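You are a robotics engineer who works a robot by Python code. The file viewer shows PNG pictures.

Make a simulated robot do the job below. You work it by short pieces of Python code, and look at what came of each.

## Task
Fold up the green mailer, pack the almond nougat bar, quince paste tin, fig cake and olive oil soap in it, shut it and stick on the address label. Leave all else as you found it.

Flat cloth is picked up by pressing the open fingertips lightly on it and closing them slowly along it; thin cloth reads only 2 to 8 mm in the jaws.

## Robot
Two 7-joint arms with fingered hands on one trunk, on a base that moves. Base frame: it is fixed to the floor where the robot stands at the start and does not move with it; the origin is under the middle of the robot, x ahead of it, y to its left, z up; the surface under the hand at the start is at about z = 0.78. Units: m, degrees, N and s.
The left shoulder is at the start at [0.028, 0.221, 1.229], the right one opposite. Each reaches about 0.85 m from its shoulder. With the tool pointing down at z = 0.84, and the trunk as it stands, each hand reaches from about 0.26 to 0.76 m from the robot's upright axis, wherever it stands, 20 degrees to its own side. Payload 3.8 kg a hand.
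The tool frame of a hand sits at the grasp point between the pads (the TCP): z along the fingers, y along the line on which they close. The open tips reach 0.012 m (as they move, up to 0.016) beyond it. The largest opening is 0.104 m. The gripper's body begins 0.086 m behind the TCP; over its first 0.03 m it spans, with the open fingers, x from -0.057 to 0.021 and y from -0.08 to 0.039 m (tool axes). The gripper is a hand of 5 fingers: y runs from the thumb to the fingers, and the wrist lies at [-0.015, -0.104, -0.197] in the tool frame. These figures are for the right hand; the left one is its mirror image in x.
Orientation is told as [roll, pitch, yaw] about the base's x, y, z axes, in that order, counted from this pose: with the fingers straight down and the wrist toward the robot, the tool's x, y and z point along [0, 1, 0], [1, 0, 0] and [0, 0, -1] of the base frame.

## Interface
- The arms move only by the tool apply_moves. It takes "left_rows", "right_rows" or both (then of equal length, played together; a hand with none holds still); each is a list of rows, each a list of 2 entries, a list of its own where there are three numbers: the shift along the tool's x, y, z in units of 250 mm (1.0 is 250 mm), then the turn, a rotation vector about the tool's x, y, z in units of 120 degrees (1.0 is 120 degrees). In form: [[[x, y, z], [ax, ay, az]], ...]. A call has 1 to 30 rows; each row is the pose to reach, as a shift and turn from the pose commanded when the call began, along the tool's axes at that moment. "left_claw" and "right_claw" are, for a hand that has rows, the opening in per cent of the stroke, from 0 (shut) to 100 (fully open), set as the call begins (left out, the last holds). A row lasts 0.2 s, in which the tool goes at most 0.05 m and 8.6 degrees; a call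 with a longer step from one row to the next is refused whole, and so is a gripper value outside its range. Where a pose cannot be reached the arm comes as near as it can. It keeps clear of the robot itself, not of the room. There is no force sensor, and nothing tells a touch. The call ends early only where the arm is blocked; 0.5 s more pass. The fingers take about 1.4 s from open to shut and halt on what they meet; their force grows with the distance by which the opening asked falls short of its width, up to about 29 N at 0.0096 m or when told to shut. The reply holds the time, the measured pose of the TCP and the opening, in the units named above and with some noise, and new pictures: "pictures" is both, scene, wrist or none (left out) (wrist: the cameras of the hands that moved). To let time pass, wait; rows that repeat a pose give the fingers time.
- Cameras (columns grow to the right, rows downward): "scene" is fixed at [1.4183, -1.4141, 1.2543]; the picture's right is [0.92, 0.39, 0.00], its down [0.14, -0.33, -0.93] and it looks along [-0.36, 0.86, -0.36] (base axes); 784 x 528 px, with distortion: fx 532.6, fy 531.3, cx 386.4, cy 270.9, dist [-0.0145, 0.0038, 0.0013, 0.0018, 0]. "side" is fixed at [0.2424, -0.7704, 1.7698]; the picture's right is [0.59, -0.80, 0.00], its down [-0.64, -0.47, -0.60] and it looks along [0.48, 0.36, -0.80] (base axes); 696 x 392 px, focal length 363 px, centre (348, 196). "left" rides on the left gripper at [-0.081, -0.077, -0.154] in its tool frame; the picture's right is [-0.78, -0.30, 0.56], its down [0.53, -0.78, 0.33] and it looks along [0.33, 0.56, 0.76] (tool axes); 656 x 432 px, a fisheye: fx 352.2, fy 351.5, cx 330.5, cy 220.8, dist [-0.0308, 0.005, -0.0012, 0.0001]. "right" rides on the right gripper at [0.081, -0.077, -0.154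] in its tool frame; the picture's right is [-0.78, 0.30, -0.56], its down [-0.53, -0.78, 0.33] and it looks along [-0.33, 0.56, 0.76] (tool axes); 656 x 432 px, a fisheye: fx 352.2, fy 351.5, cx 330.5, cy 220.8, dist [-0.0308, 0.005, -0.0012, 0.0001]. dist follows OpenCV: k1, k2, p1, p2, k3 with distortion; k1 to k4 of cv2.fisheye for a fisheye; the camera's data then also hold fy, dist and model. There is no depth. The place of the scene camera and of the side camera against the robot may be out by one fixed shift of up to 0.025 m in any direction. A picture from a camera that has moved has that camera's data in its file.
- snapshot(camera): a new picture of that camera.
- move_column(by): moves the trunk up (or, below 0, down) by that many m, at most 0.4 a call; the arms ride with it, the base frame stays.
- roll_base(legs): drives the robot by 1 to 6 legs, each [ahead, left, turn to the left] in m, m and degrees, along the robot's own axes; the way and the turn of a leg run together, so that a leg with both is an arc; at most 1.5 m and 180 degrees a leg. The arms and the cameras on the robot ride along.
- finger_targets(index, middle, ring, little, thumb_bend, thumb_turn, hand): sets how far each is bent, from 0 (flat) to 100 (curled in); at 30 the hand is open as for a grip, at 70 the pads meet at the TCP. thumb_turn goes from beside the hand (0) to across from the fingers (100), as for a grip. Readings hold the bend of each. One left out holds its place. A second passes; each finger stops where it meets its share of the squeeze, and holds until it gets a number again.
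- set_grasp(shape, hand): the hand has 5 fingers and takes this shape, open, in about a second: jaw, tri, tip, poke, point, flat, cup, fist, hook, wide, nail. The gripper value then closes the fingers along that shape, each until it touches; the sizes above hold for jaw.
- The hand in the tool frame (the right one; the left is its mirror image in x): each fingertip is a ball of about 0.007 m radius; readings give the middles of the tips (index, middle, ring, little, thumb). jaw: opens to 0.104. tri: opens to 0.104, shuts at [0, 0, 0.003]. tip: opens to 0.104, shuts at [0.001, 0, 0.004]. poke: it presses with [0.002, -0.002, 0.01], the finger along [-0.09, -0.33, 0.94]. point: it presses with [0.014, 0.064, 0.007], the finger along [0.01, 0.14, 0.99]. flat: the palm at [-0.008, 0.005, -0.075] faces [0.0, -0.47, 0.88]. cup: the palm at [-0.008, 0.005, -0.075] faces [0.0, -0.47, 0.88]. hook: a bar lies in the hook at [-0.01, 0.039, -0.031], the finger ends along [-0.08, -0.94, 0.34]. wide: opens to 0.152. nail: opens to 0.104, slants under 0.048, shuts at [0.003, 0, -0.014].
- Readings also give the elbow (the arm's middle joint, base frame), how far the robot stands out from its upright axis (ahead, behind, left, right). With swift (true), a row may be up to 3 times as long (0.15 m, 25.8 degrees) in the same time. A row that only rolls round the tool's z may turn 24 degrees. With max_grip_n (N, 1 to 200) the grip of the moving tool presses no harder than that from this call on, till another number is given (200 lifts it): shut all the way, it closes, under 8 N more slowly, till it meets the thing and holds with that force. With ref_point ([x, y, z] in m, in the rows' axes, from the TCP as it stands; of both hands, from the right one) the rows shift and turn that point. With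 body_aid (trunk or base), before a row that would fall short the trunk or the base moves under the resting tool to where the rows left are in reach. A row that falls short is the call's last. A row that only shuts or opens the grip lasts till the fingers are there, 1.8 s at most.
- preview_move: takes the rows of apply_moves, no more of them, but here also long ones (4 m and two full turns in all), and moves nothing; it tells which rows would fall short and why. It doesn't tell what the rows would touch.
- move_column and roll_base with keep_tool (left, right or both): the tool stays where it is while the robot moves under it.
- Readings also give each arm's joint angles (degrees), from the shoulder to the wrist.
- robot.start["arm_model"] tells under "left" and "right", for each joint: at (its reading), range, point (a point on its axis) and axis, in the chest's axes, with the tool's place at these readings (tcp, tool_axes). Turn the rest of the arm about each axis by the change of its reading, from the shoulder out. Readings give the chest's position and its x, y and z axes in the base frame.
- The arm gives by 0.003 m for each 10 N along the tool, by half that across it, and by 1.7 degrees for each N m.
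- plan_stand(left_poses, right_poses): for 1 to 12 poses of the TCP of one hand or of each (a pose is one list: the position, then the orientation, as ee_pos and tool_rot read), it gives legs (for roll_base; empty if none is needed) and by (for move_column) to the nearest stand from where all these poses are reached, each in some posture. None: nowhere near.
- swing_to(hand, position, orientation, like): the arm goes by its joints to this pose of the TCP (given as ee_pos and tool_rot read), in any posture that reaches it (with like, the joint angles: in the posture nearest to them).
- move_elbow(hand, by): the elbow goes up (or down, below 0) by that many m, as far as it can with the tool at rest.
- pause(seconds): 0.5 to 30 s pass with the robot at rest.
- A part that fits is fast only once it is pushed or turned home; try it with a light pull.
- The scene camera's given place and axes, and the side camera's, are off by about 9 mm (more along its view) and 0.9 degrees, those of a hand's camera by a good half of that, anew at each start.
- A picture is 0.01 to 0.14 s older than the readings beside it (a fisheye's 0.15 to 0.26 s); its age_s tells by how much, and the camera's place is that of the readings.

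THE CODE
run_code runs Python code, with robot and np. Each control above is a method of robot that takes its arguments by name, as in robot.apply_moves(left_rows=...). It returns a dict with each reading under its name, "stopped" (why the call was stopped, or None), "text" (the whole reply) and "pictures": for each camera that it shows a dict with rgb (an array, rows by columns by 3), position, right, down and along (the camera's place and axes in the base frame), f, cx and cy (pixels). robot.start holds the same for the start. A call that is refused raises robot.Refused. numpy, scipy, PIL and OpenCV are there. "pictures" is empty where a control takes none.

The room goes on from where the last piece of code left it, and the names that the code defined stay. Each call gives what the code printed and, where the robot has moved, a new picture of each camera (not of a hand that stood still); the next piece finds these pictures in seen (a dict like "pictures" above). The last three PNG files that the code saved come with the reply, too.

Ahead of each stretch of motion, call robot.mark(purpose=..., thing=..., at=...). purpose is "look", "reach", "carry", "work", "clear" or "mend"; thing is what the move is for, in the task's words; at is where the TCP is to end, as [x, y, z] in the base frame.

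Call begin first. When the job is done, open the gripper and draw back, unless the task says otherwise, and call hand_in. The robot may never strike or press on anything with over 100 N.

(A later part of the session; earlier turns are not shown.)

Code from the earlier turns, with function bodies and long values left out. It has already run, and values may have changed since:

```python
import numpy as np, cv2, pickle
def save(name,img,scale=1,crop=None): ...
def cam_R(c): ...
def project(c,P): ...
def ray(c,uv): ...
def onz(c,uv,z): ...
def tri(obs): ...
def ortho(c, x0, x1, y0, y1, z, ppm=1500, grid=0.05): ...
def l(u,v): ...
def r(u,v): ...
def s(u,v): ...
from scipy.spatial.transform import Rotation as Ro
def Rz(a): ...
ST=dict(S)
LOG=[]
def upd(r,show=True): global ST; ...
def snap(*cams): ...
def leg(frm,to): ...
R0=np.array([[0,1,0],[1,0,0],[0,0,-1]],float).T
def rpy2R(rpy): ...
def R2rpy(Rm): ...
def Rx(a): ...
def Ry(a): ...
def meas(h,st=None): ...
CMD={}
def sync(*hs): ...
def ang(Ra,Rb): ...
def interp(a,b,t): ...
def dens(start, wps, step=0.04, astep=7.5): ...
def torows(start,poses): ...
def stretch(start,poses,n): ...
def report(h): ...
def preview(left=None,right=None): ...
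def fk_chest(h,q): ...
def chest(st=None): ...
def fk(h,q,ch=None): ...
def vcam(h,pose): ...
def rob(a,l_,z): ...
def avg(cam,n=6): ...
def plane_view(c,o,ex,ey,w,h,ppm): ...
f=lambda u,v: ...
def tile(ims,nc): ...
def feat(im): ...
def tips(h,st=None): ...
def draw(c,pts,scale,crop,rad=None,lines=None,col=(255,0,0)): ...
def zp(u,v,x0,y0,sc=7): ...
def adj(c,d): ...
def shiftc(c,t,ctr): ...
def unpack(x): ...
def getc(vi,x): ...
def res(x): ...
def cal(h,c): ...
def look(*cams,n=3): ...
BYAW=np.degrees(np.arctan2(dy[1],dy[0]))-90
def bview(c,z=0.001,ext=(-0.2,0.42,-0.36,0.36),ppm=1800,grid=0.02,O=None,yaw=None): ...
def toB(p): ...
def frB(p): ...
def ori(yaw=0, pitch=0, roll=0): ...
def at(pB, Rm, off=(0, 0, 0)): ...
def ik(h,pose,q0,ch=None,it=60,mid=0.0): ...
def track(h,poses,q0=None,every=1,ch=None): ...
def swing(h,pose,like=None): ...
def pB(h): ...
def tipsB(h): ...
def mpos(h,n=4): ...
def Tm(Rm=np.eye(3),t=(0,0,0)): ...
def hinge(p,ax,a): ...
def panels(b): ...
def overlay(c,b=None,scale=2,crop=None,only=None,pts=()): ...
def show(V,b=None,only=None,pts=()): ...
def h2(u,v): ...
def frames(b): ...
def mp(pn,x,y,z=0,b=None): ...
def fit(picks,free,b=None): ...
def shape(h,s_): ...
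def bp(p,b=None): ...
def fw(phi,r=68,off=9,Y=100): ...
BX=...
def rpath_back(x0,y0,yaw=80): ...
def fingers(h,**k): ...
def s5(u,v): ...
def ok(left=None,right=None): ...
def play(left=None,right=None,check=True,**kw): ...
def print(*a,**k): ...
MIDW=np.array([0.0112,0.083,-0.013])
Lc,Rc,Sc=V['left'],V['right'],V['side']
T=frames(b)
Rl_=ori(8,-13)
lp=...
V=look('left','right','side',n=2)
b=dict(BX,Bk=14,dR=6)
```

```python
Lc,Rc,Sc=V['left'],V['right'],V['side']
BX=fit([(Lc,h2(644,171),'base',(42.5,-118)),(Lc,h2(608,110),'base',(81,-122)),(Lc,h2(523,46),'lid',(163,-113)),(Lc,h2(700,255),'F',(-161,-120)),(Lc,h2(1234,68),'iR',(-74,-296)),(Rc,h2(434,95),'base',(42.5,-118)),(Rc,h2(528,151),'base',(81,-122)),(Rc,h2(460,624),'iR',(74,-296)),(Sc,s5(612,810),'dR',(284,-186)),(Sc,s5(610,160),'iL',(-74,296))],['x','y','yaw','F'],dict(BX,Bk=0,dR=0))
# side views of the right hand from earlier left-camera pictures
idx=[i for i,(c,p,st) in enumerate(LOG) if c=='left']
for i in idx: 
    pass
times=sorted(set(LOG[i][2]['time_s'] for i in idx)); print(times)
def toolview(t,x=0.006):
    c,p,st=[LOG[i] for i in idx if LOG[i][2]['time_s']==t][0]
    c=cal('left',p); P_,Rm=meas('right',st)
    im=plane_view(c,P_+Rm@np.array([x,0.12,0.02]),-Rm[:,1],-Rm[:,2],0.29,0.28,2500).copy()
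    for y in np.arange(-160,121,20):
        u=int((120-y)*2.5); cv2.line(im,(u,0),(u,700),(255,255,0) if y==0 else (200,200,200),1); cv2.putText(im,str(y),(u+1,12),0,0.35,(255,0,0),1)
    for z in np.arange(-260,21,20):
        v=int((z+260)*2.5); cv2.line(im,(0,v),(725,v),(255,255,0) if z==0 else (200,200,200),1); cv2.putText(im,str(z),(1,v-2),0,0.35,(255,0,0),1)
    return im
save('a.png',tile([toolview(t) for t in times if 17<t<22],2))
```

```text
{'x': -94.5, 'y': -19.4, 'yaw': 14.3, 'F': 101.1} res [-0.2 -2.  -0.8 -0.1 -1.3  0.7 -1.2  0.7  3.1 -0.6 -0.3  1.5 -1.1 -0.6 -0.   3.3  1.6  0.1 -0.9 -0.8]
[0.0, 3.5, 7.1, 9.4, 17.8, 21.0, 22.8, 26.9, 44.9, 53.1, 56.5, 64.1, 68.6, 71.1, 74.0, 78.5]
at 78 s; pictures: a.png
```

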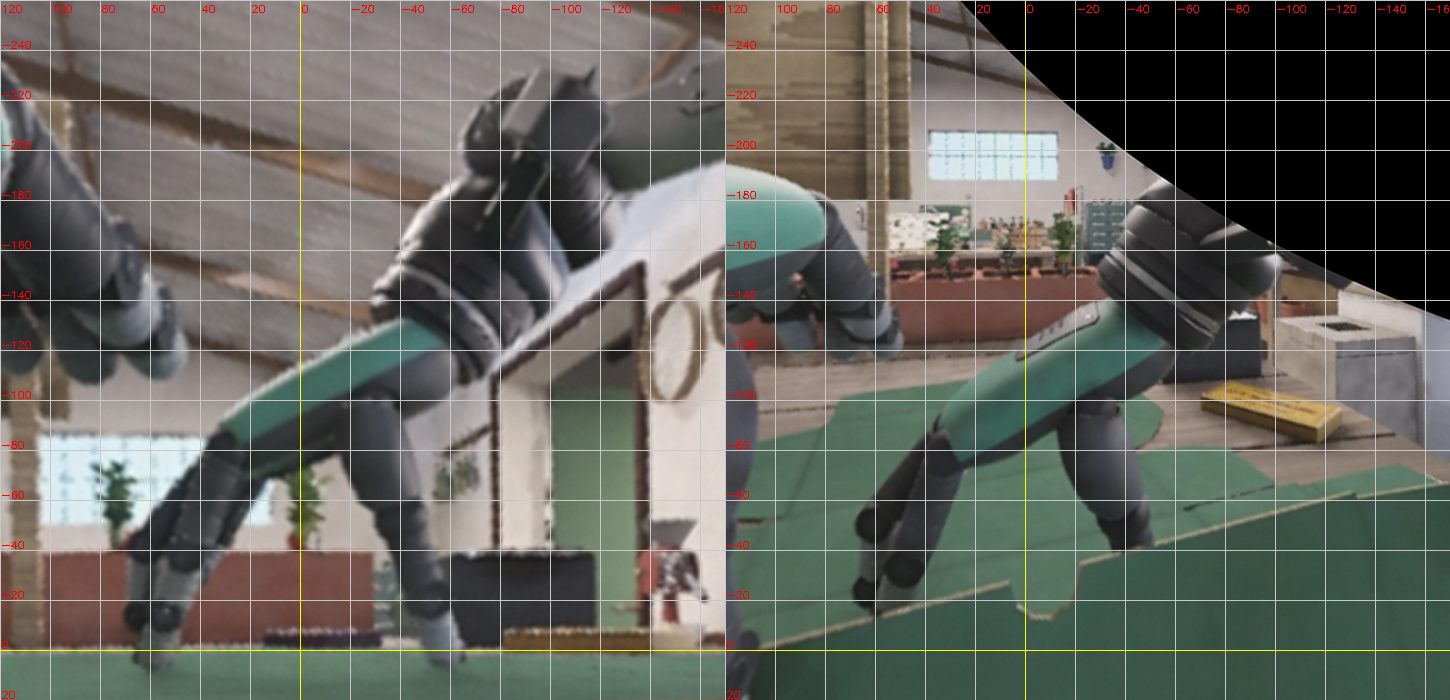

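```python
SH={'jaw':[[5.5,57.6,3.4],[-11.3,59,4.5],[-28,59,0.4],[-43,57,-19],[0,-59.5,2]],
    'wide':[[6,83,-14],[-11,83,-12.7],[-28,83,-16],[-46,78,-37],[1,-83,-15]],
    'shut':[[7,5,4],[-11,5,4],[-27.5,5,0],[-42,6,-12],[0,-9,3]],
    'flat':[[12.5,96.3,-24.5],[-10.5,106,-19],[-33,96.5,-23.7],[-53,76,-37],[40,42,-48]]}
MCP=np.array([[9,28,-78],[-11,32,-80],[-29,27,-79],[-46,18,-84]],float); FL=[(47,41),(47,46),(47,43),(40,35)]
def hand_spheres(h,tp):
    tp=np.array(SH[tp] if isinstance(tp,str) else tp,float); out=[]
    def cap(n,a,b,ra,rb):
        a=np.array(a,float); b=np.array(b,float); k=max(2,int(np.linalg.norm(b-a)/6)+1)
        for t in np.linspace(0,1,k): out.append((n,a+(b-a)*t,ra+(rb-ra)*t))
    for i,nm in enumerate(('index','middle','ring','little')):
        d=tp[i]-MCP[i]; L=np.linalg.norm(d); a,b=FL[i]; L2=min(L,a+b-0.01)
        x=(L2*L2+a*a-b*b)/(2*L2); y=np.sqrt(max(a*a-x*x,0)); u=d/L; nrm=np.array([0,u[2],-u[1]])
        pip=MCP[i]+u*x+nrm*y
        cap(nm+'1',MCP[i],pip,10,9.5); cap(nm+'2',pip,tp[i]+(pip-tp[i])*0.2,9.5,8); out.append((nm+'T',tp[i],7.5))
        cap('palm',MCP[i]+[0,-6,-6],[MCP[i][0]*0.75-4,-45,-116],14,15)
    tb_=np.array([2,-28,-92.]); t=tp[4]
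    if t[0]>25: mpj=np.array([52,-8,-76.]); ipj=np.array([54,24,-60.])
    else:
        f=np.clip((t[1]+83)/75,0,1.3); mpj=np.array([1,-52+22*f,-54+9*f]); ipj=mpj+(t-mpj)*0.57+np.array([0,-5*f,2*f])
    cap('thumb1',tb_,mpj,15,12); cap('thumb2',mpj,ipj,10.5,9.5); cap('thumb2',ipj,t+(ipj-t)*0.3,9,8); out.append(('thumbT',t,7.5))
    cap('flange',[-15,-57,-133],[-15,-78,-162],31,31); out.append(('wrist',np.array([-15,-104,-197.]),48))
    out.append(('cam',np.array([85,-83,-163.]),23)); cap('cam',[85,-83,-163],[15,-85,-175],5,5)
    P_=np.array([o[1] for o in out])
    if h=='left': P_[:,0]*=-1
    return np.array([o[0] for o in out]),P_,np.array([o[2] for o in out])
def curtips(h):
    t=np.array(ST[h+'_fingertips'])*1000
    if h=='left': t[:,0]*=-1
    return t
def sph(h,pose,tp):
    n_,P_,r_=hand_spheres(h,tp); return n_,toB(P_/1000@pose[1].T+pose[0])*1000,r_
def dpoly(P_,poly):
    c=poly.mean(0); n_=np.cross(poly[1]-poly[0],poly[-1]-poly[0]); n_/=np.linalg.norm(n_)
    e1=(poly[1]-poly[0])/np.linalg.norm(poly[1]-poly[0]); e2=np.cross(n_,e1)
    q=np.stack([(P_-c)@e1,(P_-c)@e2],1); pp=np.stack([(poly-c)@e1,(poly-c)@e2],1).astype(np.float32)
    sd=np.array([cv2.pointPolygonTest(pp,(float(a),float(b)),True) for a,b in q])
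    return np.hypot(np.maximum(-sd,0),(P_-c)@n_)
TABLE=np.array([[-199,-293],[400,-407],[640,860],[42,975]],float)
OBST={'tin':(np.array([[128,-268],[228,-221],[252,-271],[152,-318]],float),0,19),'disp':(np.array([[252,-225],[415,-250],[395,-375],[232,-345]],float),0,75),'table':(TABLE,-40,1)}
def dprism(P_,pl,z0,z1):
    sd=np.array([cv2.pointPolygonTest(pl.astype(np.float32),(float(a),float(b)),True) for a,b in P_[:,:2]])
    dz=np.maximum(P_[:,2]-z1,z0-P_[:,2]); return np.where((sd>0)&(dz<0),dz,np.hypot(np.maximum(-sd,0),np.maximum(dz,0)))
STAND=np.array([[84,372,3],[166,822,3],[310,796,270],[228,346,270]],float)
def clear(h,pose,tp,b,thr=6,other=None,skip=()):
    n_,P_,r_=sph(h,pose,tp); out={}
    ds={k:dpoly(P_,p)-r_-1 for k,p in panels(b).items()} if b else {}
    ds.update({k:dprism(P_,*o)-r_ for k,o in OBST.items()}); ds['stand']=dpoly(P_,STAND)-r_-2
    if other is not None:
        n2,P2_,r2=sph('left' if h=='right' else 'right',*other); D=np.linalg.norm(P_[:,None]-P2_[None],axis=2)-r_[:,None]-r2[None]; ds['OTHER']=D.min(1)-15
    for k,d in ds.items():
        if k in skip: continue
        for nm in set(n_[d<thr]): out[nm+'/'+k]=int(round(d[n_==nm].min()))
    return dict(sorted(out.items(),key=lambda kv:kv[1]))
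def pup(yaw,slope,roll):
    # hand axis (flat-finger direction) at this yaw and downward slope; roll 0 = palm down, 180 = palm up (right hand: + is thumb up)
    return Rz(BYAW)@Rz(yaw)@Ry(slope)@Rx(roll)@Ry(-28)@R0
MW=np.array([-0.011,0.083,-0.0127])
bl=dict(BX,x=-92,y=22,yaw=6,pitch=17,z=112,F=95)
bs=dict(BX,x=-92,y=22,yaw=6,pitch=-6,z=10,F=100)
for yaw in(80,90):
  for sl in(20,28):
    Rm=pup(yaw,sl,180)
    for b_,nm in((bl,'lifted'),(bs,'set')):
        ps=at(bp((170,-90,24),bs),Rm,MW)
        q,e,pt=ik('right',ps,[60,30,-45,50,90,-70,80],it=200)
        print(yaw,sl,nm,np.round(q),round(e,4),np.round(toB(pt[5])*1000),clear('right',ps,'wide',b_))
```

```text
80 20 lifted [ 46.  21. -22.  52. 126. -77.  80.] 0.0 [  37. -308.   40.] {'middle1/table': -9, 'middle2/table': -9, 'wrist/table': -9, 'ring2/table': -5, 'ring1/table': -5, 'index2/table': -1, 'index1/table': -1, 'palm/table': 2, 'littleT/table': 3, 'little2/table': 4, 'cam/tin': 5}
80 20 set [ 46.  21. -22.  52. 126. -77.  80.] 0.0 [  37. -308.   40.] {'palm/eBR': -14, 'little1/eBR': -11, 'ring1/eBR': -9, 'middle1/table': -9, 'middle2/table': -9, 'wrist/table': -9, 'middleT/lid': -5, 'little2/eBR': -5, 'ring2/table': -5, 'ring1/table': -5, 'ringT/Bk': -4, 'ring2/Bk': -2, 'indexT/lid': -2, 'middle1/eBR': -2, 'little2/Bk': -1, 'middle2/lid': -1, 'index2/table': -1, 'index1/table': -1, 'index2/lid': 0, 'middle2/Bk': 1, 'middleT/Bk': 1, 'ringT/lid': 1, 'index1/eBR': 1, 'index2/dR': 2, 'palm/table': 2, 'littleT/table': 3, 'littleT/Bk': 4, 'ring2/lid': 4, 'little2/table': 4, 'wrist/iR': 5, 'middle2/dR': 5, 'index1/dR': 5, 'cam/tin': 5, 'little1/Bk': 6, 'ring2/eBR': 6}
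80 28 lifted [ 46.  24. -25.  60. 121. -72.  88.] 0.0001 [  38. -303.   76.] {'middle1/table': -4, 'middle2/table': -4, 'wrist/iR': 0, 'ring2/table': 1, 'ring1/table': 1, 'index2/table': 5, 'index1/table': 5, 'thumb1/eBR': 6}
80 28 set [ 46.  24. -25.  60. 121. -72.  88.] 0.0001 [  38. -303.   76.] {'middle1/eBR': -11, 'ring1/eBR': -11, 'palm/eBR': -10, 'little2/eBR': -10, 'little1/eBR': -8, 'little2/Bk': -7, 'ringT/Bk': -5, 'middleT/lid': -5, 'middle1/table': -4, 'middle2/table': -4, 'ring2/Bk': -3, 'middle2/lid': -2, 'indexT/lid': -2, 'index1/dR': -2, 'index2/lid': -1, 'middle2/Bk': 0, 'index2/dR': 0, 'littleT/Bk': 1, 'middleT/Bk': 1, 'ringT/lid': 1, 'ring2/eBR': 1, 'index1/eBR': 1, 'ring2/table': 1, 'ring1/table': 1, 'middle2/dR': 2, 'ring2/lid': 4, 'little1/Bk': 5, 'ring1/Bk': 5, 'middle2/eBR': 5, 'index2/table': 5, 'index1/table': 5}
90 20 lifted [ 68.  11. -26.  11. 122. -98.  68.] 0.0016 [  81. -312.   40.] {'middle1/table': -9, 'middle2/table': -9, 'wrist/table': -9, 'ring2/table': -5, 'ring1/table': -5, 'index2/table': -1, 'index1/table': -1, 'palm/table': 2, 'littleT/table': 3, 'little2/table': 4, 'cam/tin': 5}
90 20 set [ 68.  11. -26.  11. 122. -98.  68.] 0.0016 [  81. -312.   40.] {'palm/eBR': -14, 'little1/eBR': -11, 'middle1/table': -9, 'middle2/table': -9, 'wrist/table': -9, 'ring1/eBR': -7, 'middleT/lid': -5, 'ring2/table': -5, 'ring1/table': -5, 'ringT/Bk': -4, 'little2/eBR': -4, 'ring2/Bk': -2, 'indexT/lid': -2, 'middle2/lid': -1, 'index2/table': -1, 'index1/table': -1, 'index2/lid': 0, 'middle1/eBR': 0, 'little2/Bk': 1, 'middleT/Bk': 1, 'ringT/lid': 1, 'middle2/Bk': 2, 'index1/dR': 2, 'palm/table': 2, 'ring2/lid': 3, 'index2/dR': 3, 'littleT/table': 3, 'littleT/Bk': 4, 'little2/table': 4, 'ring2/eBR': 5, 'middle2/dR': 5, 'cam/tin': 5}
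90 28 lifted [ 60.  18. -28.  36. 120. -89.  80.] 0.0001 [  83. -307.   76.] {'middle1/table': -4, 'middle2/table': -4, 'ring2/table': 1, 'ring1/table': 1, 'index2/table': 5, 'index1/table': 5}
90 28 set [ 60.  18. -28.  36. 120. -89.  80.] 0.0001 [  83. -307.   76.] {'ring1/eBR': -10, 'little1/eBR': -9, 'little2/eBR': -9, 'index1/dR': -7, 'palm/eBR': -6, 'ringT/Bk': -5, 'middleT/lid': -5, 'middle1/eBR': -5, 'little2/Bk': -4, 'middle1/table': -4, 'middle2/table': -4, 'ring2/Bk': -3, 'middle2/lid': -2, 'indexT/lid': -2, 'index2/lid': -1, 'middle2/Bk': 1, 'littleT/Bk': 1, 'middleT/Bk': 1, 'ringT/lid': 1, 'ring2/eBR': 1, 'index2/dR': 1, 'ring2/table': 1, 'ring1/table': 1, 'middle2/dR': 2, 'ring2/lid': 3, 'index2/table': 5, 'index1/table': 5, 'littleT/eBR': 6}
at 78 s; pictures: none, as the robot has not moved
```

```python
MJ=np.array([-0.0113,0.059,0.0045])
def chk(h,poses,tp,b,every=1,thr=6,other=None,skip=()):
    for i,ps in enumerate(poses):
        if i%every and i!=len(poses)-1: continue
        bb=b(i) if callable(b) else b
        c=clear(h,ps,tp,bb,thr,other[i] if isinstance(other,list) else other,skip)
        if c: print(h,i,c)
rpA=dens(CMD['right'],[at((80,-170,70),pup(80,18,20),MJ),at((65,-225,125),pup(70,25,90),MJ),at((60,-245,140),pup(80,35,178),MJ)],0.035,8)
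print(len(rpA)); chk('right',rpA,'jaw',BX,2); q=track('right',rpA,every=4)
Rp=pup(86,35,180)
bl=dict(BX,x=-92,y=20,yaw=7,pitch=19,z=125,F=95)
rpB=dens(rpA[-1],[at((75,-215,70),Rp,MJ),at((72,-190,42),Rp,MJ),at((68,-68,42),Rp,MJ)],0.03,8)
chk('right',rpB,'jaw',bl); q=track('right',rpB,q,every=3)
bs=dict(BX,x=-92,y=20,yaw=7)
def bw(phi,r=88,Y=-100,off=9,b=None):
    a=np.radians(phi); return bp((79+r*np.cos(a)+off*np.sin(a),Y,2+r*np.sin(a)-off*np.cos(a)),b)
def foldB(b):
    out=[]
    for phi,yw,sl,ro in((35,88,35,175),(50,88,32,160),(70,85,25,135),(90,75,18,110),(105,70,12,95),(118,68,8,85),(128,68,5,78)):
        out.append((phi,at(bw(phi,b=b),pup(yw+b['yaw']-7,sl,ro),MJ)))
    return out
hold=(at(bp((9,-30,10),bs),ori(5,-13),MIDW),'wide')
for phi,ps in foldB(bs):
    q,e,pt=ik('right',ps,q); print(phi,np.round(q),round(e,4),clear('right',ps,'jaw',dict(bs,Bk=phi),3,hold),clear('left',hold[0],'wide',dict(bs,Bk=phi),3,skip=('base','table')))
```

```text
24
right 0 {'thumbT/table': -12, 'thumb2/table': -6}
0 [ 72  29 -42  36 100 -88 -84] err 0.0001 elbow [-223. -344.  214.] wrist [ 102. -382.  178.]
4 [ 73  34 -42  47 104 -97 -46] err 0.0000 elbow [-233. -370.  225.] wrist [  95. -390.  236.]
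8 [  79   31  -42   31  108 -105  -25] err 0.0000 elbow [-218. -356.  245.] wrist [ 103. -428.  231.]
12 [  76   35  -38   33  115 -108    4] err 0.0001 elbow [-230. -373.  239.] wrist [  86. -465.  223.]
16 [  73   36  -36   31  121 -107   32] err 0.0001 elbow [-238. -379.  229.] wrist [  72. -485.  196.]
20 [ 63  43 -32  46 130 -98  66] err 0.0000 elbow [-275. -409.  204.] wrist [  42. -495.  187.]
23 [ 56  50 -31  59 136 -88  91] err 0.0000 elbow [-308. -434.  199.] wrist [  16. -495.  194.]
0 [ 58  46 -33  53 134 -90  88] err 0.0000 elbow [-293. -419.  194.] wrist [  28. -486.  171.]
3 [ 62  36 -37  36 130 -94  79] err 0.0000 elbow [-258. -376.  186.] wrist [  52. -455.  110.]
6 [ 56  35 -37  49 130 -85  82] err 0.0000 elbow [-273. -372.  163.] wrist [  49. -394.   96.]
9 [ 53  32 -39  59 128 -75  87] err 0.0000 elbow [-276. -359.  147.] wrist [  47. -321.   96.]
35 [ 59.  27. -41.  48. 127. -81.  80.] 0.0001 {'palm/eBR': -15, 'ring1/eBR': -9, 'littleT/Bk': -8, 'ringT/Bk': -7, 'littleT/eBR': -7, 'little2/eBR': -7, 'ring2/Bk': -5, 'little1/eBR': -5, 'little2/Bk': -3, 'ring2/eBR': -2, 'middleT/lid': 0, 'middleT/Bk': 2, 'ringT/lid': 2} {}
50 [ 62.  25. -40.  43. 127. -90.  66.] 0.0001 {'little1/eBR': -10, 'little2/eBR': -10, 'littleT/eBR': -8, 'ringT/Bk': -7, 'littleT/Bk': -6, 'palm/eBR': -5, 'ring2/Bk': -4, 'ring2/eBR': -2, 'middleT/lid': 0, 'ring1/eBR': 0, 'little2/Bk': 1, 'middleT/Bk': 2, 'ringT/lid': 2} {}
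70 [ 62.  25. -38.  45. 126. -97.  44.] 0.0 {'ringT/Bk': -5, 'littleT/eBR': -3, 'little2/eBR': -3, 'littleT/Bk': -1, 'ring2/Bk': -1, 'middleT/lid': 0, 'little1/eBR': 0, 'ring2/eBR': 1, 'middleT/Bk': 2, 'ringT/lid': 2} {}
90 [ 49.  33. -32.  67. 126. -88.  27.] 0.0 {'ringT/Bk': -4, 'littleT/eBR': -1, 'little2/eBR': -1, 'littleT/Bk': 0, 'ring2/Bk': 0, 'middleT/lid': 0, 'little1/eBR': 1, 'middleT/Bk': 2, 'ring2/eBR': 2, 'ringT/lid': 3} {}
105 [ 40.  38. -27.  79. 125. -82.  15.] 0.0001 {'ringT/Bk': -4, 'littleT/eBR': -1, 'little2/eBR': -1, 'littleT/Bk': 0, 'ring2/Bk': 0, 'middleT/lid': 0, 'little1/eBR': 1, 'middleT/Bk': 2, 'ring2/eBR': 2, 'ringT/lid': 3} {}
118 [ 34.  40. -24.  86. 124. -78.   5.] 0.0 {'ringT/Bk': -5, 'littleT/eBR': -2, 'little2/eBR': -2, 'ring2/Bk': -1, 'littleT/Bk': 0, 'middleT/lid': 0, 'little1/eBR': 0, 'ring2/eBR': 1, 'middleT/Bk': 2, 'ringT/lid': 2} {}
128 [ 30.  41. -22.  89. 124. -78.  -3.] 0.0 {'ringT/Bk': -5, 'littleT/eBR': -3, 'little2/eBR': -3, 'thumbT/eFR': -2, 'thumb2/eFR': -2, 'littleT/Bk': -1, 'ring2/Bk': -1, 'middleT/lid': 0, 'little1/eBR': 0, 'ring2/eBR': 1, 'middleT/Bk': 2, 'ringT/lid': 2} {'wrist/tuck': -24}
at 78 s; pictures: none, as the robot has not moved
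```

```python
rpA=dens(CMD['right'],[at((82,-175,60),pup(80,20,20),MJ),at((65,-225,125),pup(68,25,90),MJ),at((60,-245,150),pup(80,33,178),MJ)],0.04,8.4)
g=mp('F',-140,-45,-1); print(g)
gp=at(g,ori(BX['yaw']-2,-10))
lp=dens(CMD['left'],[gp],0.012,5)
robot.mark(purpose='mend',thing='green mailer back wall',at=rpA[-1][0].tolist())
play(left=lp,right=rpA,pad=True)
fingers('right',index=30,middle=30,ring=28,little=5,thumb_bend=0,thumb_turn=100)
V=look('left',n=2); show(V)
```

```text
[-149.5082  -79.8603   62.0514]
right hand would fall short: row 22 (row 22: the arm is stretched; short by 0.006 m and 315.0 degrees; another posture of the arm reaches the last pose; with body_aid the robot looks for a place from which the rows are in reach)
left fingertips at the last pose, as now bent (base frame): [[0.688, -0.041, 0.839], [0.705, -0.041, 0.838], [0.721, -0.04, 0.842], [0.74, -0.038, 0.864], [0.682, 0.122, 0.87]]
right fingertips at the last pose, as now bent (base frame): [[0.488, -0.16, 0.901], [0.496, -0.142, 0.875], [0.495, -0.119, 0.882], [0.48, -0.093, 0.892], [0.43, -0.173, 0.922]]
Traceback (most recent call last):
  File "code47", line 7, in <module>
    play(left=lp,right=rpA,pad=True)
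    ~~~~^^^^^^^^^^^^^^^^^^^^^^^^^^^^
  File "code36", line 14, in play
    ok(sub(L_),sub(R_))
    ~~^^^^^^^^^^^^^^^^^
  File "code36", line 6, in ok
    print(t_); raise RuntimeError('out of reach')
               ^^^^^^^^^^^^^^^^^^^^^^^^^^^^^^^^^^
RuntimeError: out of reach
at 78 s; pictures: scene, side
```

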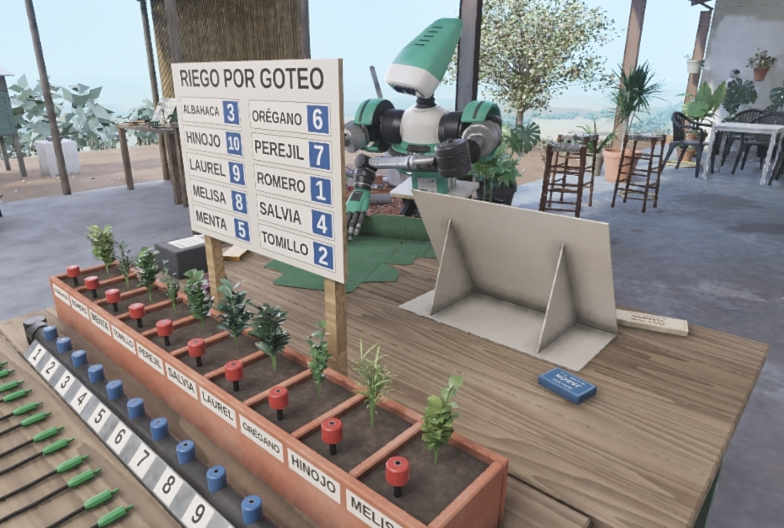

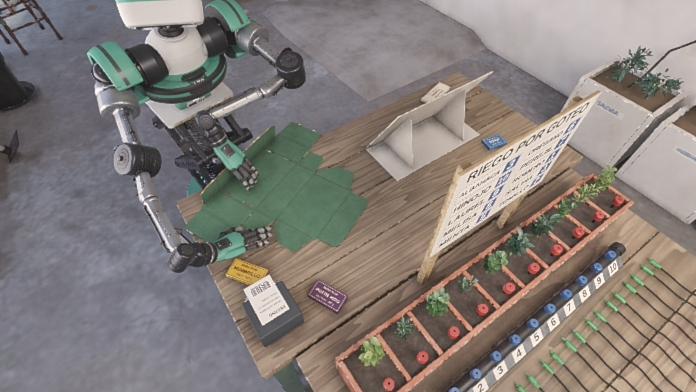

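```python
def torows(start,poses):
    p0,Rr=start; out=[]; prev=np.zeros(3)
    for p,Rm in poses:
        v=Ro.from_matrix(Rr.T@Rm).as_rotvec(); n_=np.linalg.norm(v)
        if n_>1e-6:
            v2=v*(1-2*np.pi/n_)
            if np.linalg.norm(v2-prev)<np.linalg.norm(v-prev): v=v2
        prev=v; out.append([(Rr.T@(p-p0)/0.25).tolist(),(np.degrees(v)/120).tolist()])
    return out
play(left=lp,right=rpA,pad=True)
fingers('right',index=30,middle=30,ring=28,little=5,thumb_bend=0,thumb_turn=100)
V=look('left',n=2); show(V)
```

```text
left t=83.4 pos [0.6871 0.0414 0.8401] err mm [-0.5 -1.  -1. ] ang 0.2 w 0.152 q [96.7, 10.7, -94.6, 113.4, 59.4, -98.2, 114.2]
right t=83.4 pos [ 0.4613 -0.1412  0.9788] err mm [0.2 1.  0.1] ang 0.5 w 0.0476 q [56.5, 52.1, -34.3, 60.4, 141.1, -86.6, 90.6]
[30.0, 13.0, 28.0, 2.0, 16.0, 38.0] [[0.006, 0.0599, 0.0033], [-0.012, 0.087, -0.0011], [-0.0276, 0.0618, -0.0005], [-0.0514, 0.074, -0.0334], [0.081, -0.064, -0.0353]]
at 85 s; pictures: scene, right, left, side, a.png
```

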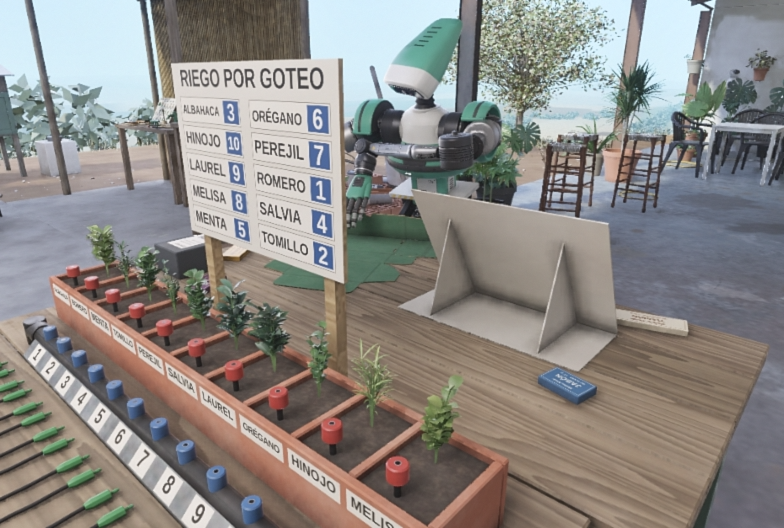

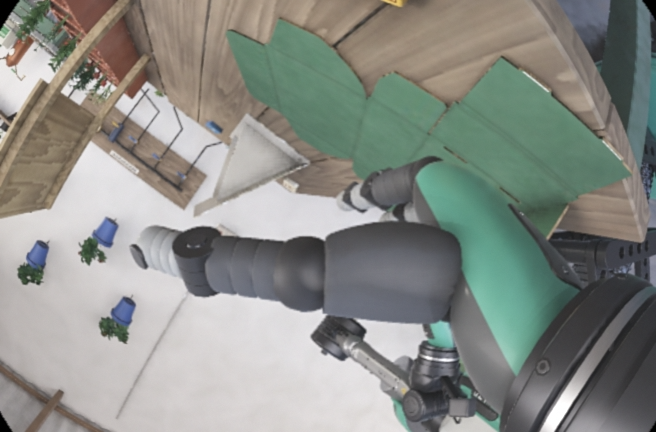

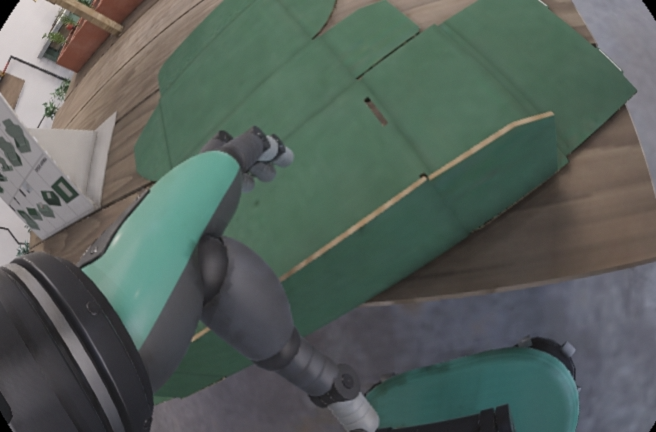

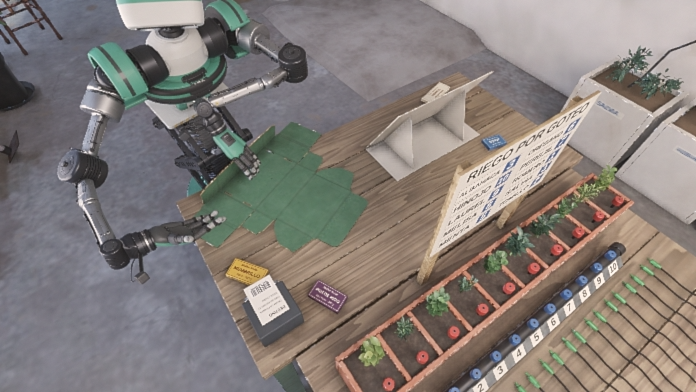

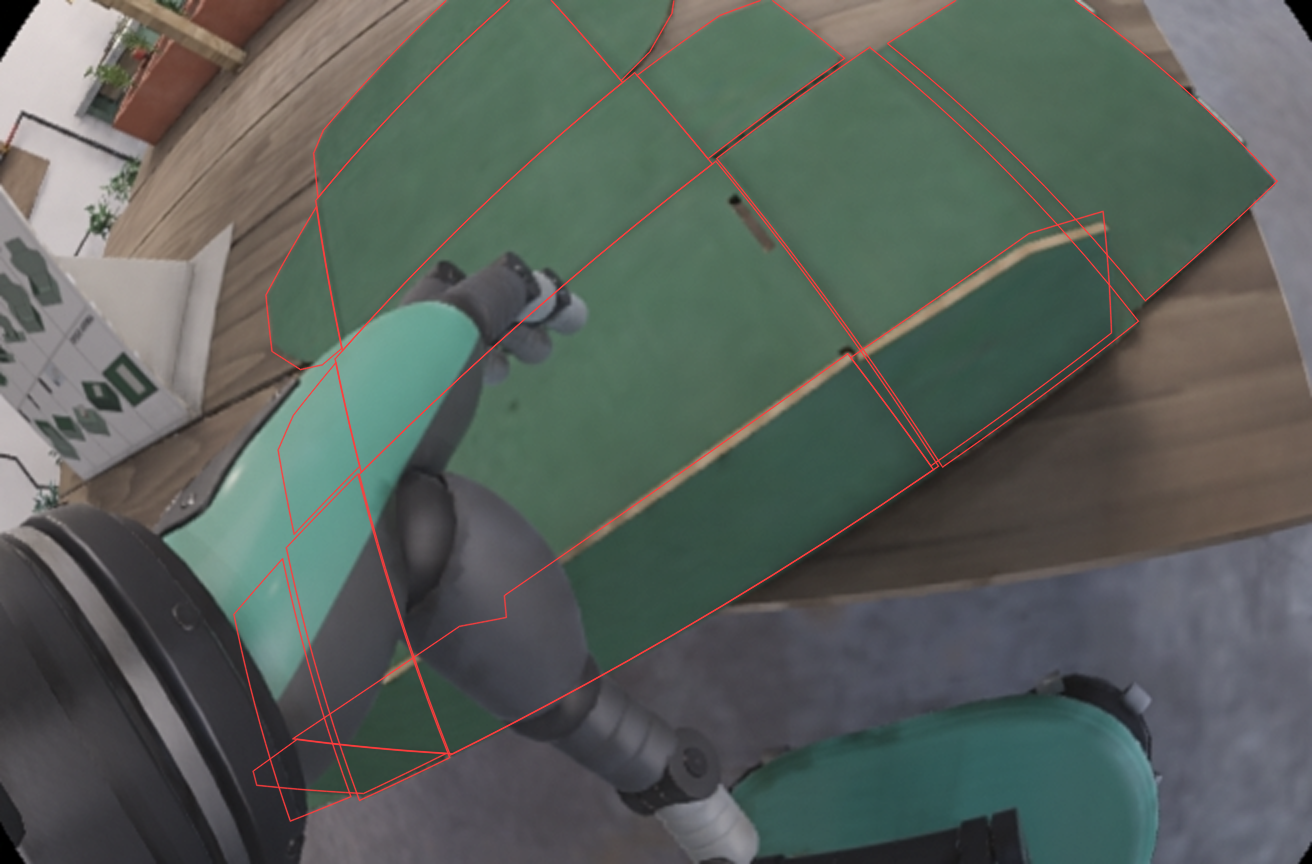

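```python
robot.mark(purpose='mend',thing='green mailer front wall',at=CMD['left'][0].tolist())
play(left=[CMD['left']],right=[CMD['right']],lc=0,rc=76,check=False)
if ST['left_grip_width']>0.003: upd(robot.pause(seconds=0.6))
print(ST['left_grip_width'],ST['left_bend'],ST['right_bend'],ST['right_fingertips'])
assert ST['left_grip_width']<0.004
p0=toB(CMD['left'][0])*1000
wp=[at(p0+[0,5,30],ori(11,-12)),at(p0+[0,28,95],ori(8,-17)),at(p0+[0,48,150],ori(5,-22))]
lp=dens(CMD['left'],wp,0.02,5)
robot.mark(purpose='mend',thing='green mailer back wall',at=lp[-1][0].tolist())
play(left=lp)
V=look('left','right','side',n=2)
b=dict(BX,x=-92,y=20,yaw=8,pitch=19,z=125,F=95)
show(V,b)
```

```text
left t=90.2 pos [0.6871 0.0415 0.8401] err mm [-0.5 -0.9 -1. ] ang 0.2 w 0.0002 q [96.7, 10.7, -94.6, 113.4, 59.4, -98.2, 114.2]
right t=90.2 pos [ 0.4612 -0.1414  0.9783] err mm [ 0.1  0.8 -0.4] ang 0.4 w 0.1123 q [56.6, 52.0, -34.3, 60.1, 141.0, -86.7, 90.4]
0.0002 [70.0, 71.0, 71.0, 44.0, 67.0, 100.0] [28.0, 27.0, 26.0, 23.0, 16.0, 97.0] [[0.0059, 0.0594, 0.001], [-0.0115, 0.0651, 0.0014], [-0.0278, 0.0653, -0.0035], [-0.0443, 0.0632, -0.0234], [0.0009, -0.0645, -0.0009]]
left t=92.5 pos [0.7343 0.0358 0.9896] err mm [-0.9  0.  -1.5] ang 0.3 w 0.0006 q [111.7, 22.4, -80.3, 113.1, 89.3, -100.1, 95.2]
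at 92 s; pictures: scene, right, left, side, a.png, b.png, c.png
```

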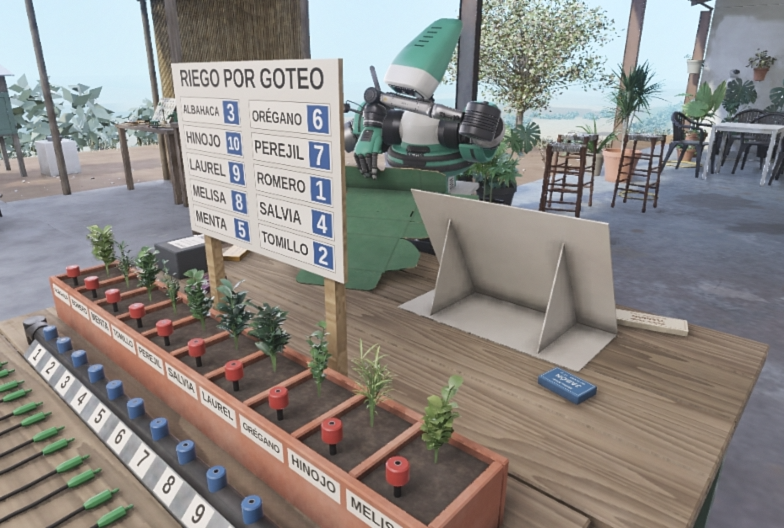

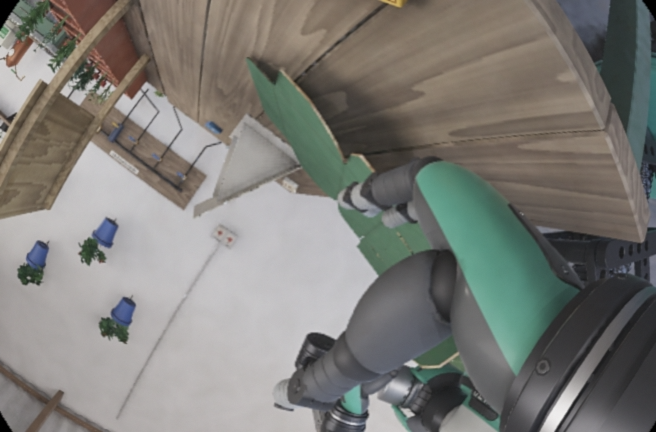

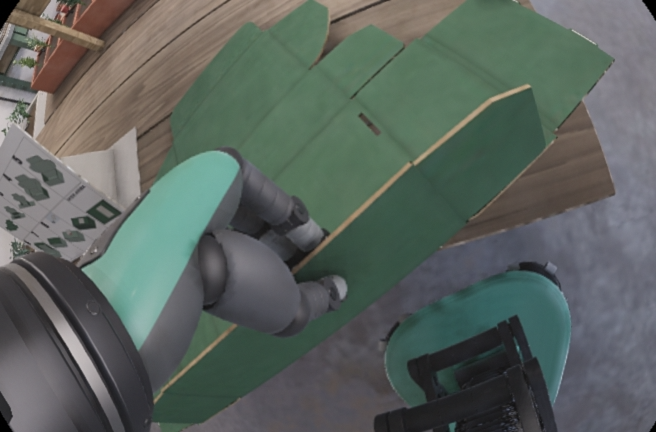

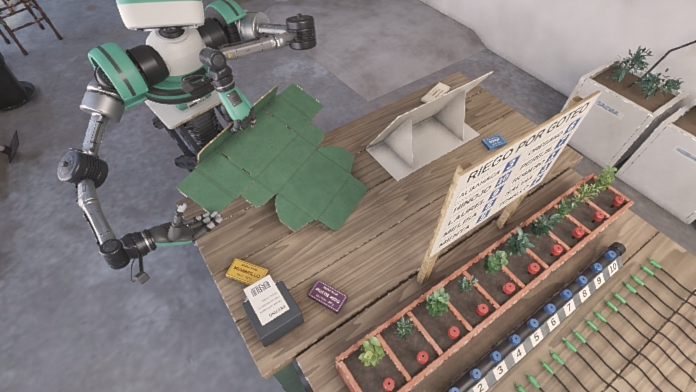

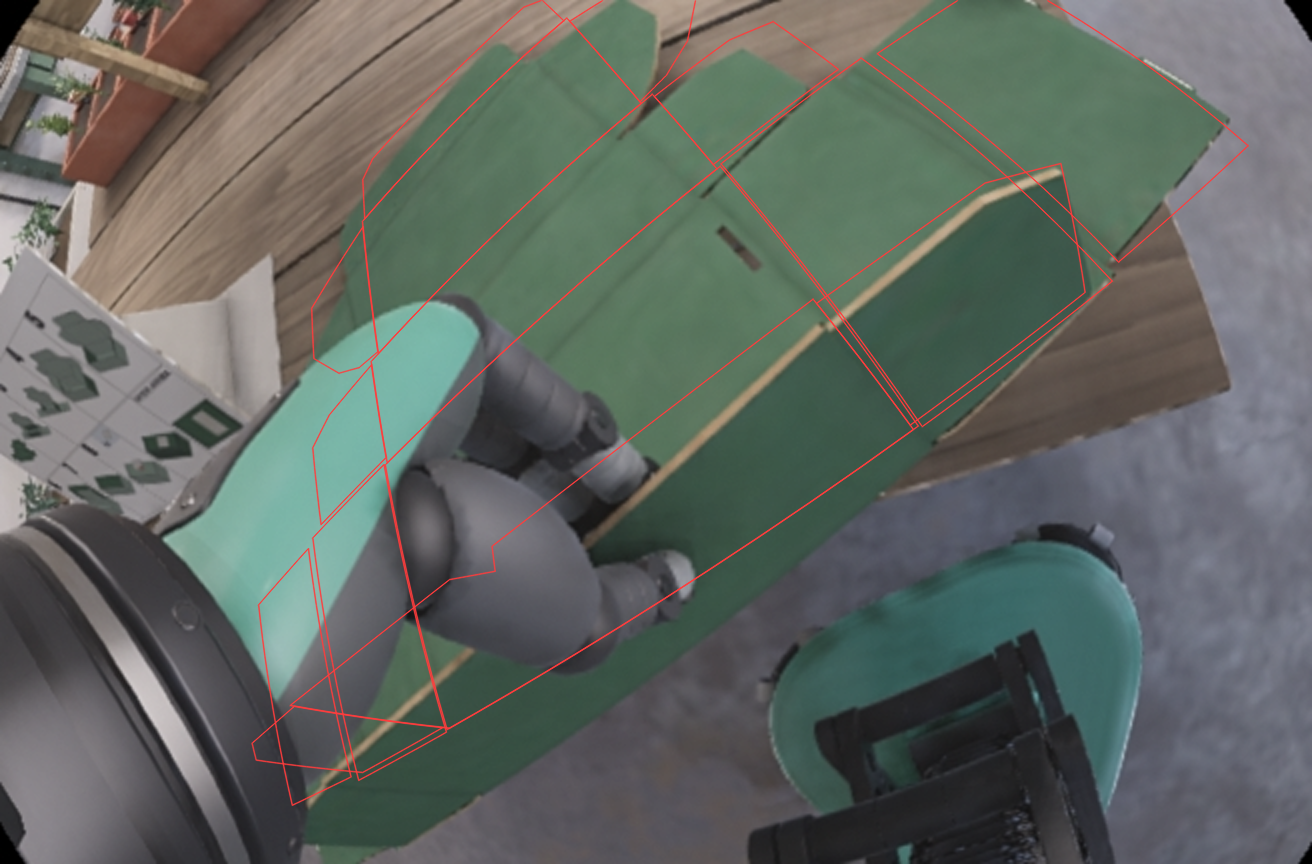

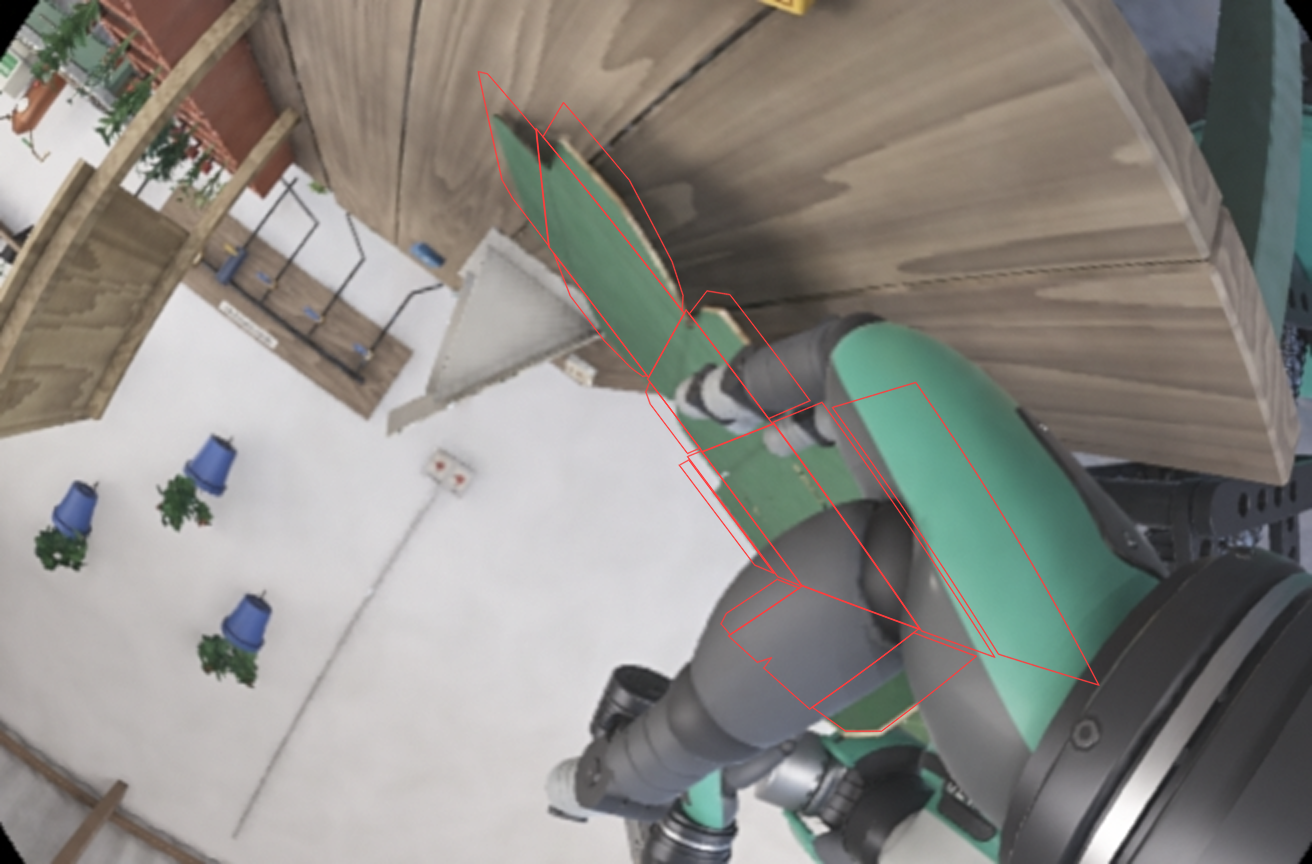

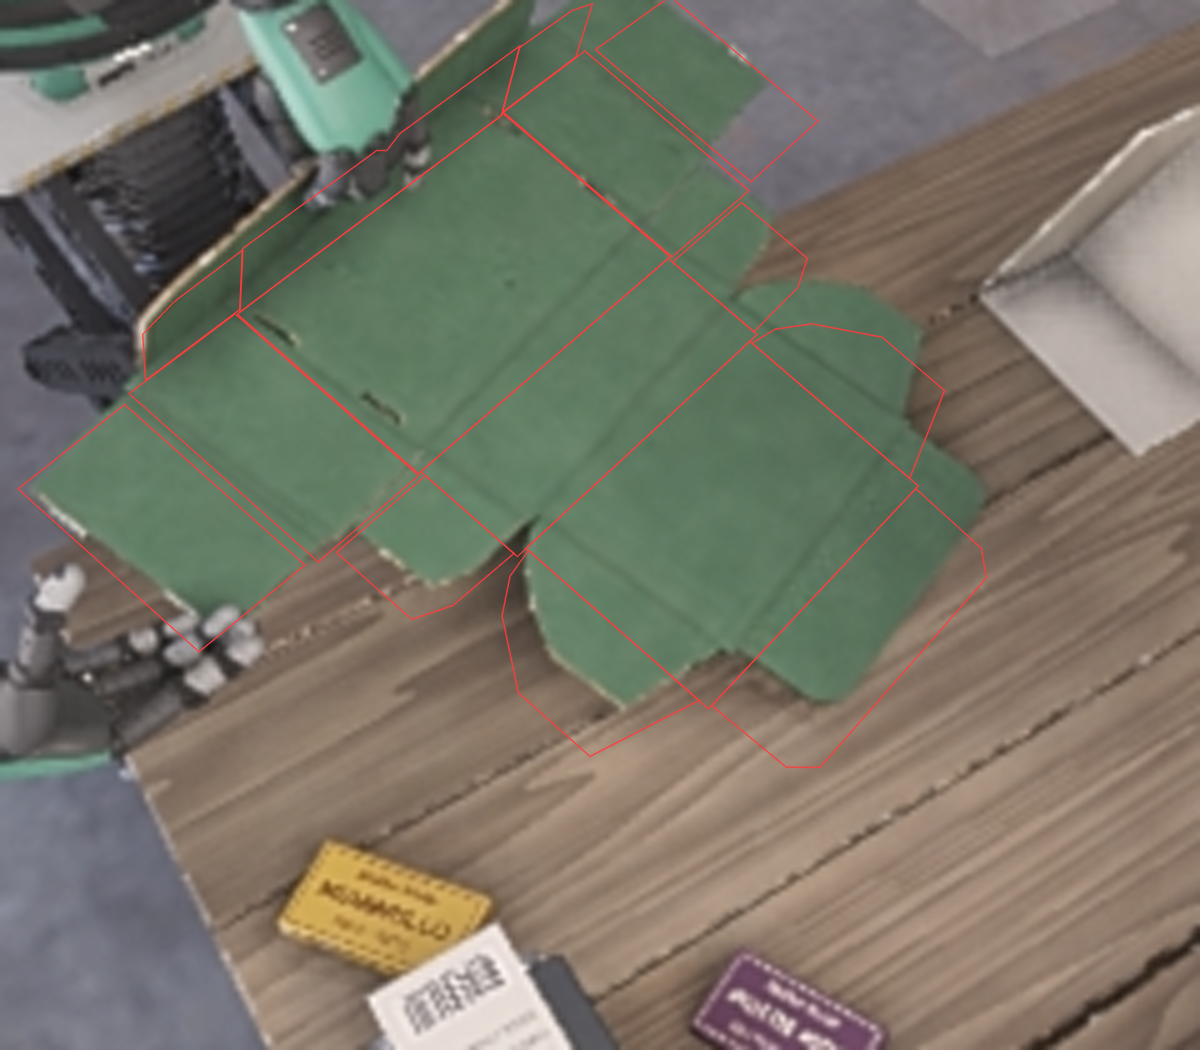

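```python
Lc,Rc,Sc=V['left'],V['right'],V['side']
b=fit([(Lc,h2(739,248),'base',(42.5,-118)),(Lc,h2(703,196),'base',(81,-122)),(Lc,h2(619,138),'lid',(163,-113)),(Lc,h2(825,326),'F',(-161,-120)),(Lc,h2(1228,120),'iR',(-74,-296)),(Lc,h2(523,62),'lid',(317,-110)),
 (Rc,h2(560,138),'dR',(284,-186)),(Rc,h2(688,326),'lid',(163,-113)),
 (Sc,s5(732,297),'lid',(163,113)),(Sc,s5(534,520),'lid',(163,-113)),(Sc,s5(728,650),'lid',(317,-110)),(Sc,s5(905,422),'lid',(317,110)),(Sc,s5(765,85),'iL',(74,296)),(Sc,s5(825,702),'tuck',(389,-102)),(Sc,s5(985,490),'tuck',(389,102)),(Sc,s5(625,706),'dR',(284,-186)),(Sc,s5(922,333),'dL',(284,186))],
 ['x','y','z','yaw','pitch','roll','F'],dict(b,yaw=12))
BL=b
print(pB('left'), np.round(np.linalg.inv(frames(b)['F'])@np.array([*pB('left'),1])))
for n_,xy in(('Bk',(162,-95)),('eBR',(83,-196)),('eBR',(146,-196)),('iR',(74,-296)),('dR',(225,-186)),('tuck',(394,-92)),('tuck',(394,92))): print(n_,xy,mp(n_,*xy,b=b).round())
```

```text
{'x': -115.6, 'y': 21.6, 'z': 122.9, 'yaw': 14.7, 'pitch': 18.0, 'roll': -0.3, 'F': 99.5} res [ 1.6 -1.2  0.3 -0.1 -1.3  0.2 -0.1  0.1 -0.4  0.1  1.1 -0.4  0.8  1.6  0.6  2.8 -0.2  0.5  1.2 -0.5  2.1  0.2  0.5  0.7  0.2 -0.1  2.5  0.8  0.2  0.2  0.8
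  0.6 -0.1 -0.4]
[-149.4  -32.7  210.6] [-148.  -44.   -4.    1.]
Bk (162, -95) [ 58. -31.  73.]
eBR (83, -196) [  11. -148.   98.]
eBR (146, -196) [  69. -133.   79.]
iR (74, -296) [  28. -247.  102.]
dR (225, -186) [ 139. -104.   54.]
tuck (394, -92) [270.  28.   2.]
tuck (394, 92) [223. 206.   1.]
at 92 s; pictures: none, as the robot has not moved
```

```python
SH['j76']=[[5.9,59.4,1],[-11.5,65,1.4],[-27.8,65,-3.5],[-44,63,-23.4],[0.9,-64.5,-0.9]]
MJ=np.array([-0.0115,0.065,0.0014])
p1=toB(CMD['left'][0])*1000
lp=dens(CMD['left'],[at(p1+[0,0,4],ori(-4,-22))],0.01,2)
Rp=pup(87,29,180)
rp=dens(CMD['right'],[at((78,-222,95),pup(84,32,180),MJ),at((74,-190,40),Rp,MJ)],0.025,6)
for yw in(14.7,5): chk('right',rp,'j76',dict(BL,yaw=yw,y=21-(14.7-yw)*1.0),thr=10)
play(left=lp,right=rp)
V=look('left','right','side',n=2)
b=dict(BL,x=-110,y=16,yaw=7,z=126)
show(V,b)
```

```text
right 0 {'littleT/iR': 8}
right 1 {'littleT/iR': 1, 'little2/iR': 2}
right 5 {'middle1/table': 6, 'middle2/table': 6, 'ring2/table': 7, 'ring1/table': 7}
right 5 {'middle1/table': 6, 'middle2/table': 6, 'ring2/table': 7, 'ring1/table': 7}
left t=94.3 pos [0.7348 0.0348 0.9949] err mm [-0.4 -1.  -0.2] ang 0.4 w 0.0003 q [111.1, 22.9, -79.1, 112.7, 89.3, -99.0, 85.5]
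right t=94.3 pos [ 0.512  -0.1665  0.8721] err mm [ 2.5  1.5 -0.7] ang 0.5 w 0.1123 q [64.6, 30.5, -39.2, 25.6, 133.5, -99.2, 73.0]
at 94 s; pictures: scene, right, left, side, a.png, b.png, c.png
```

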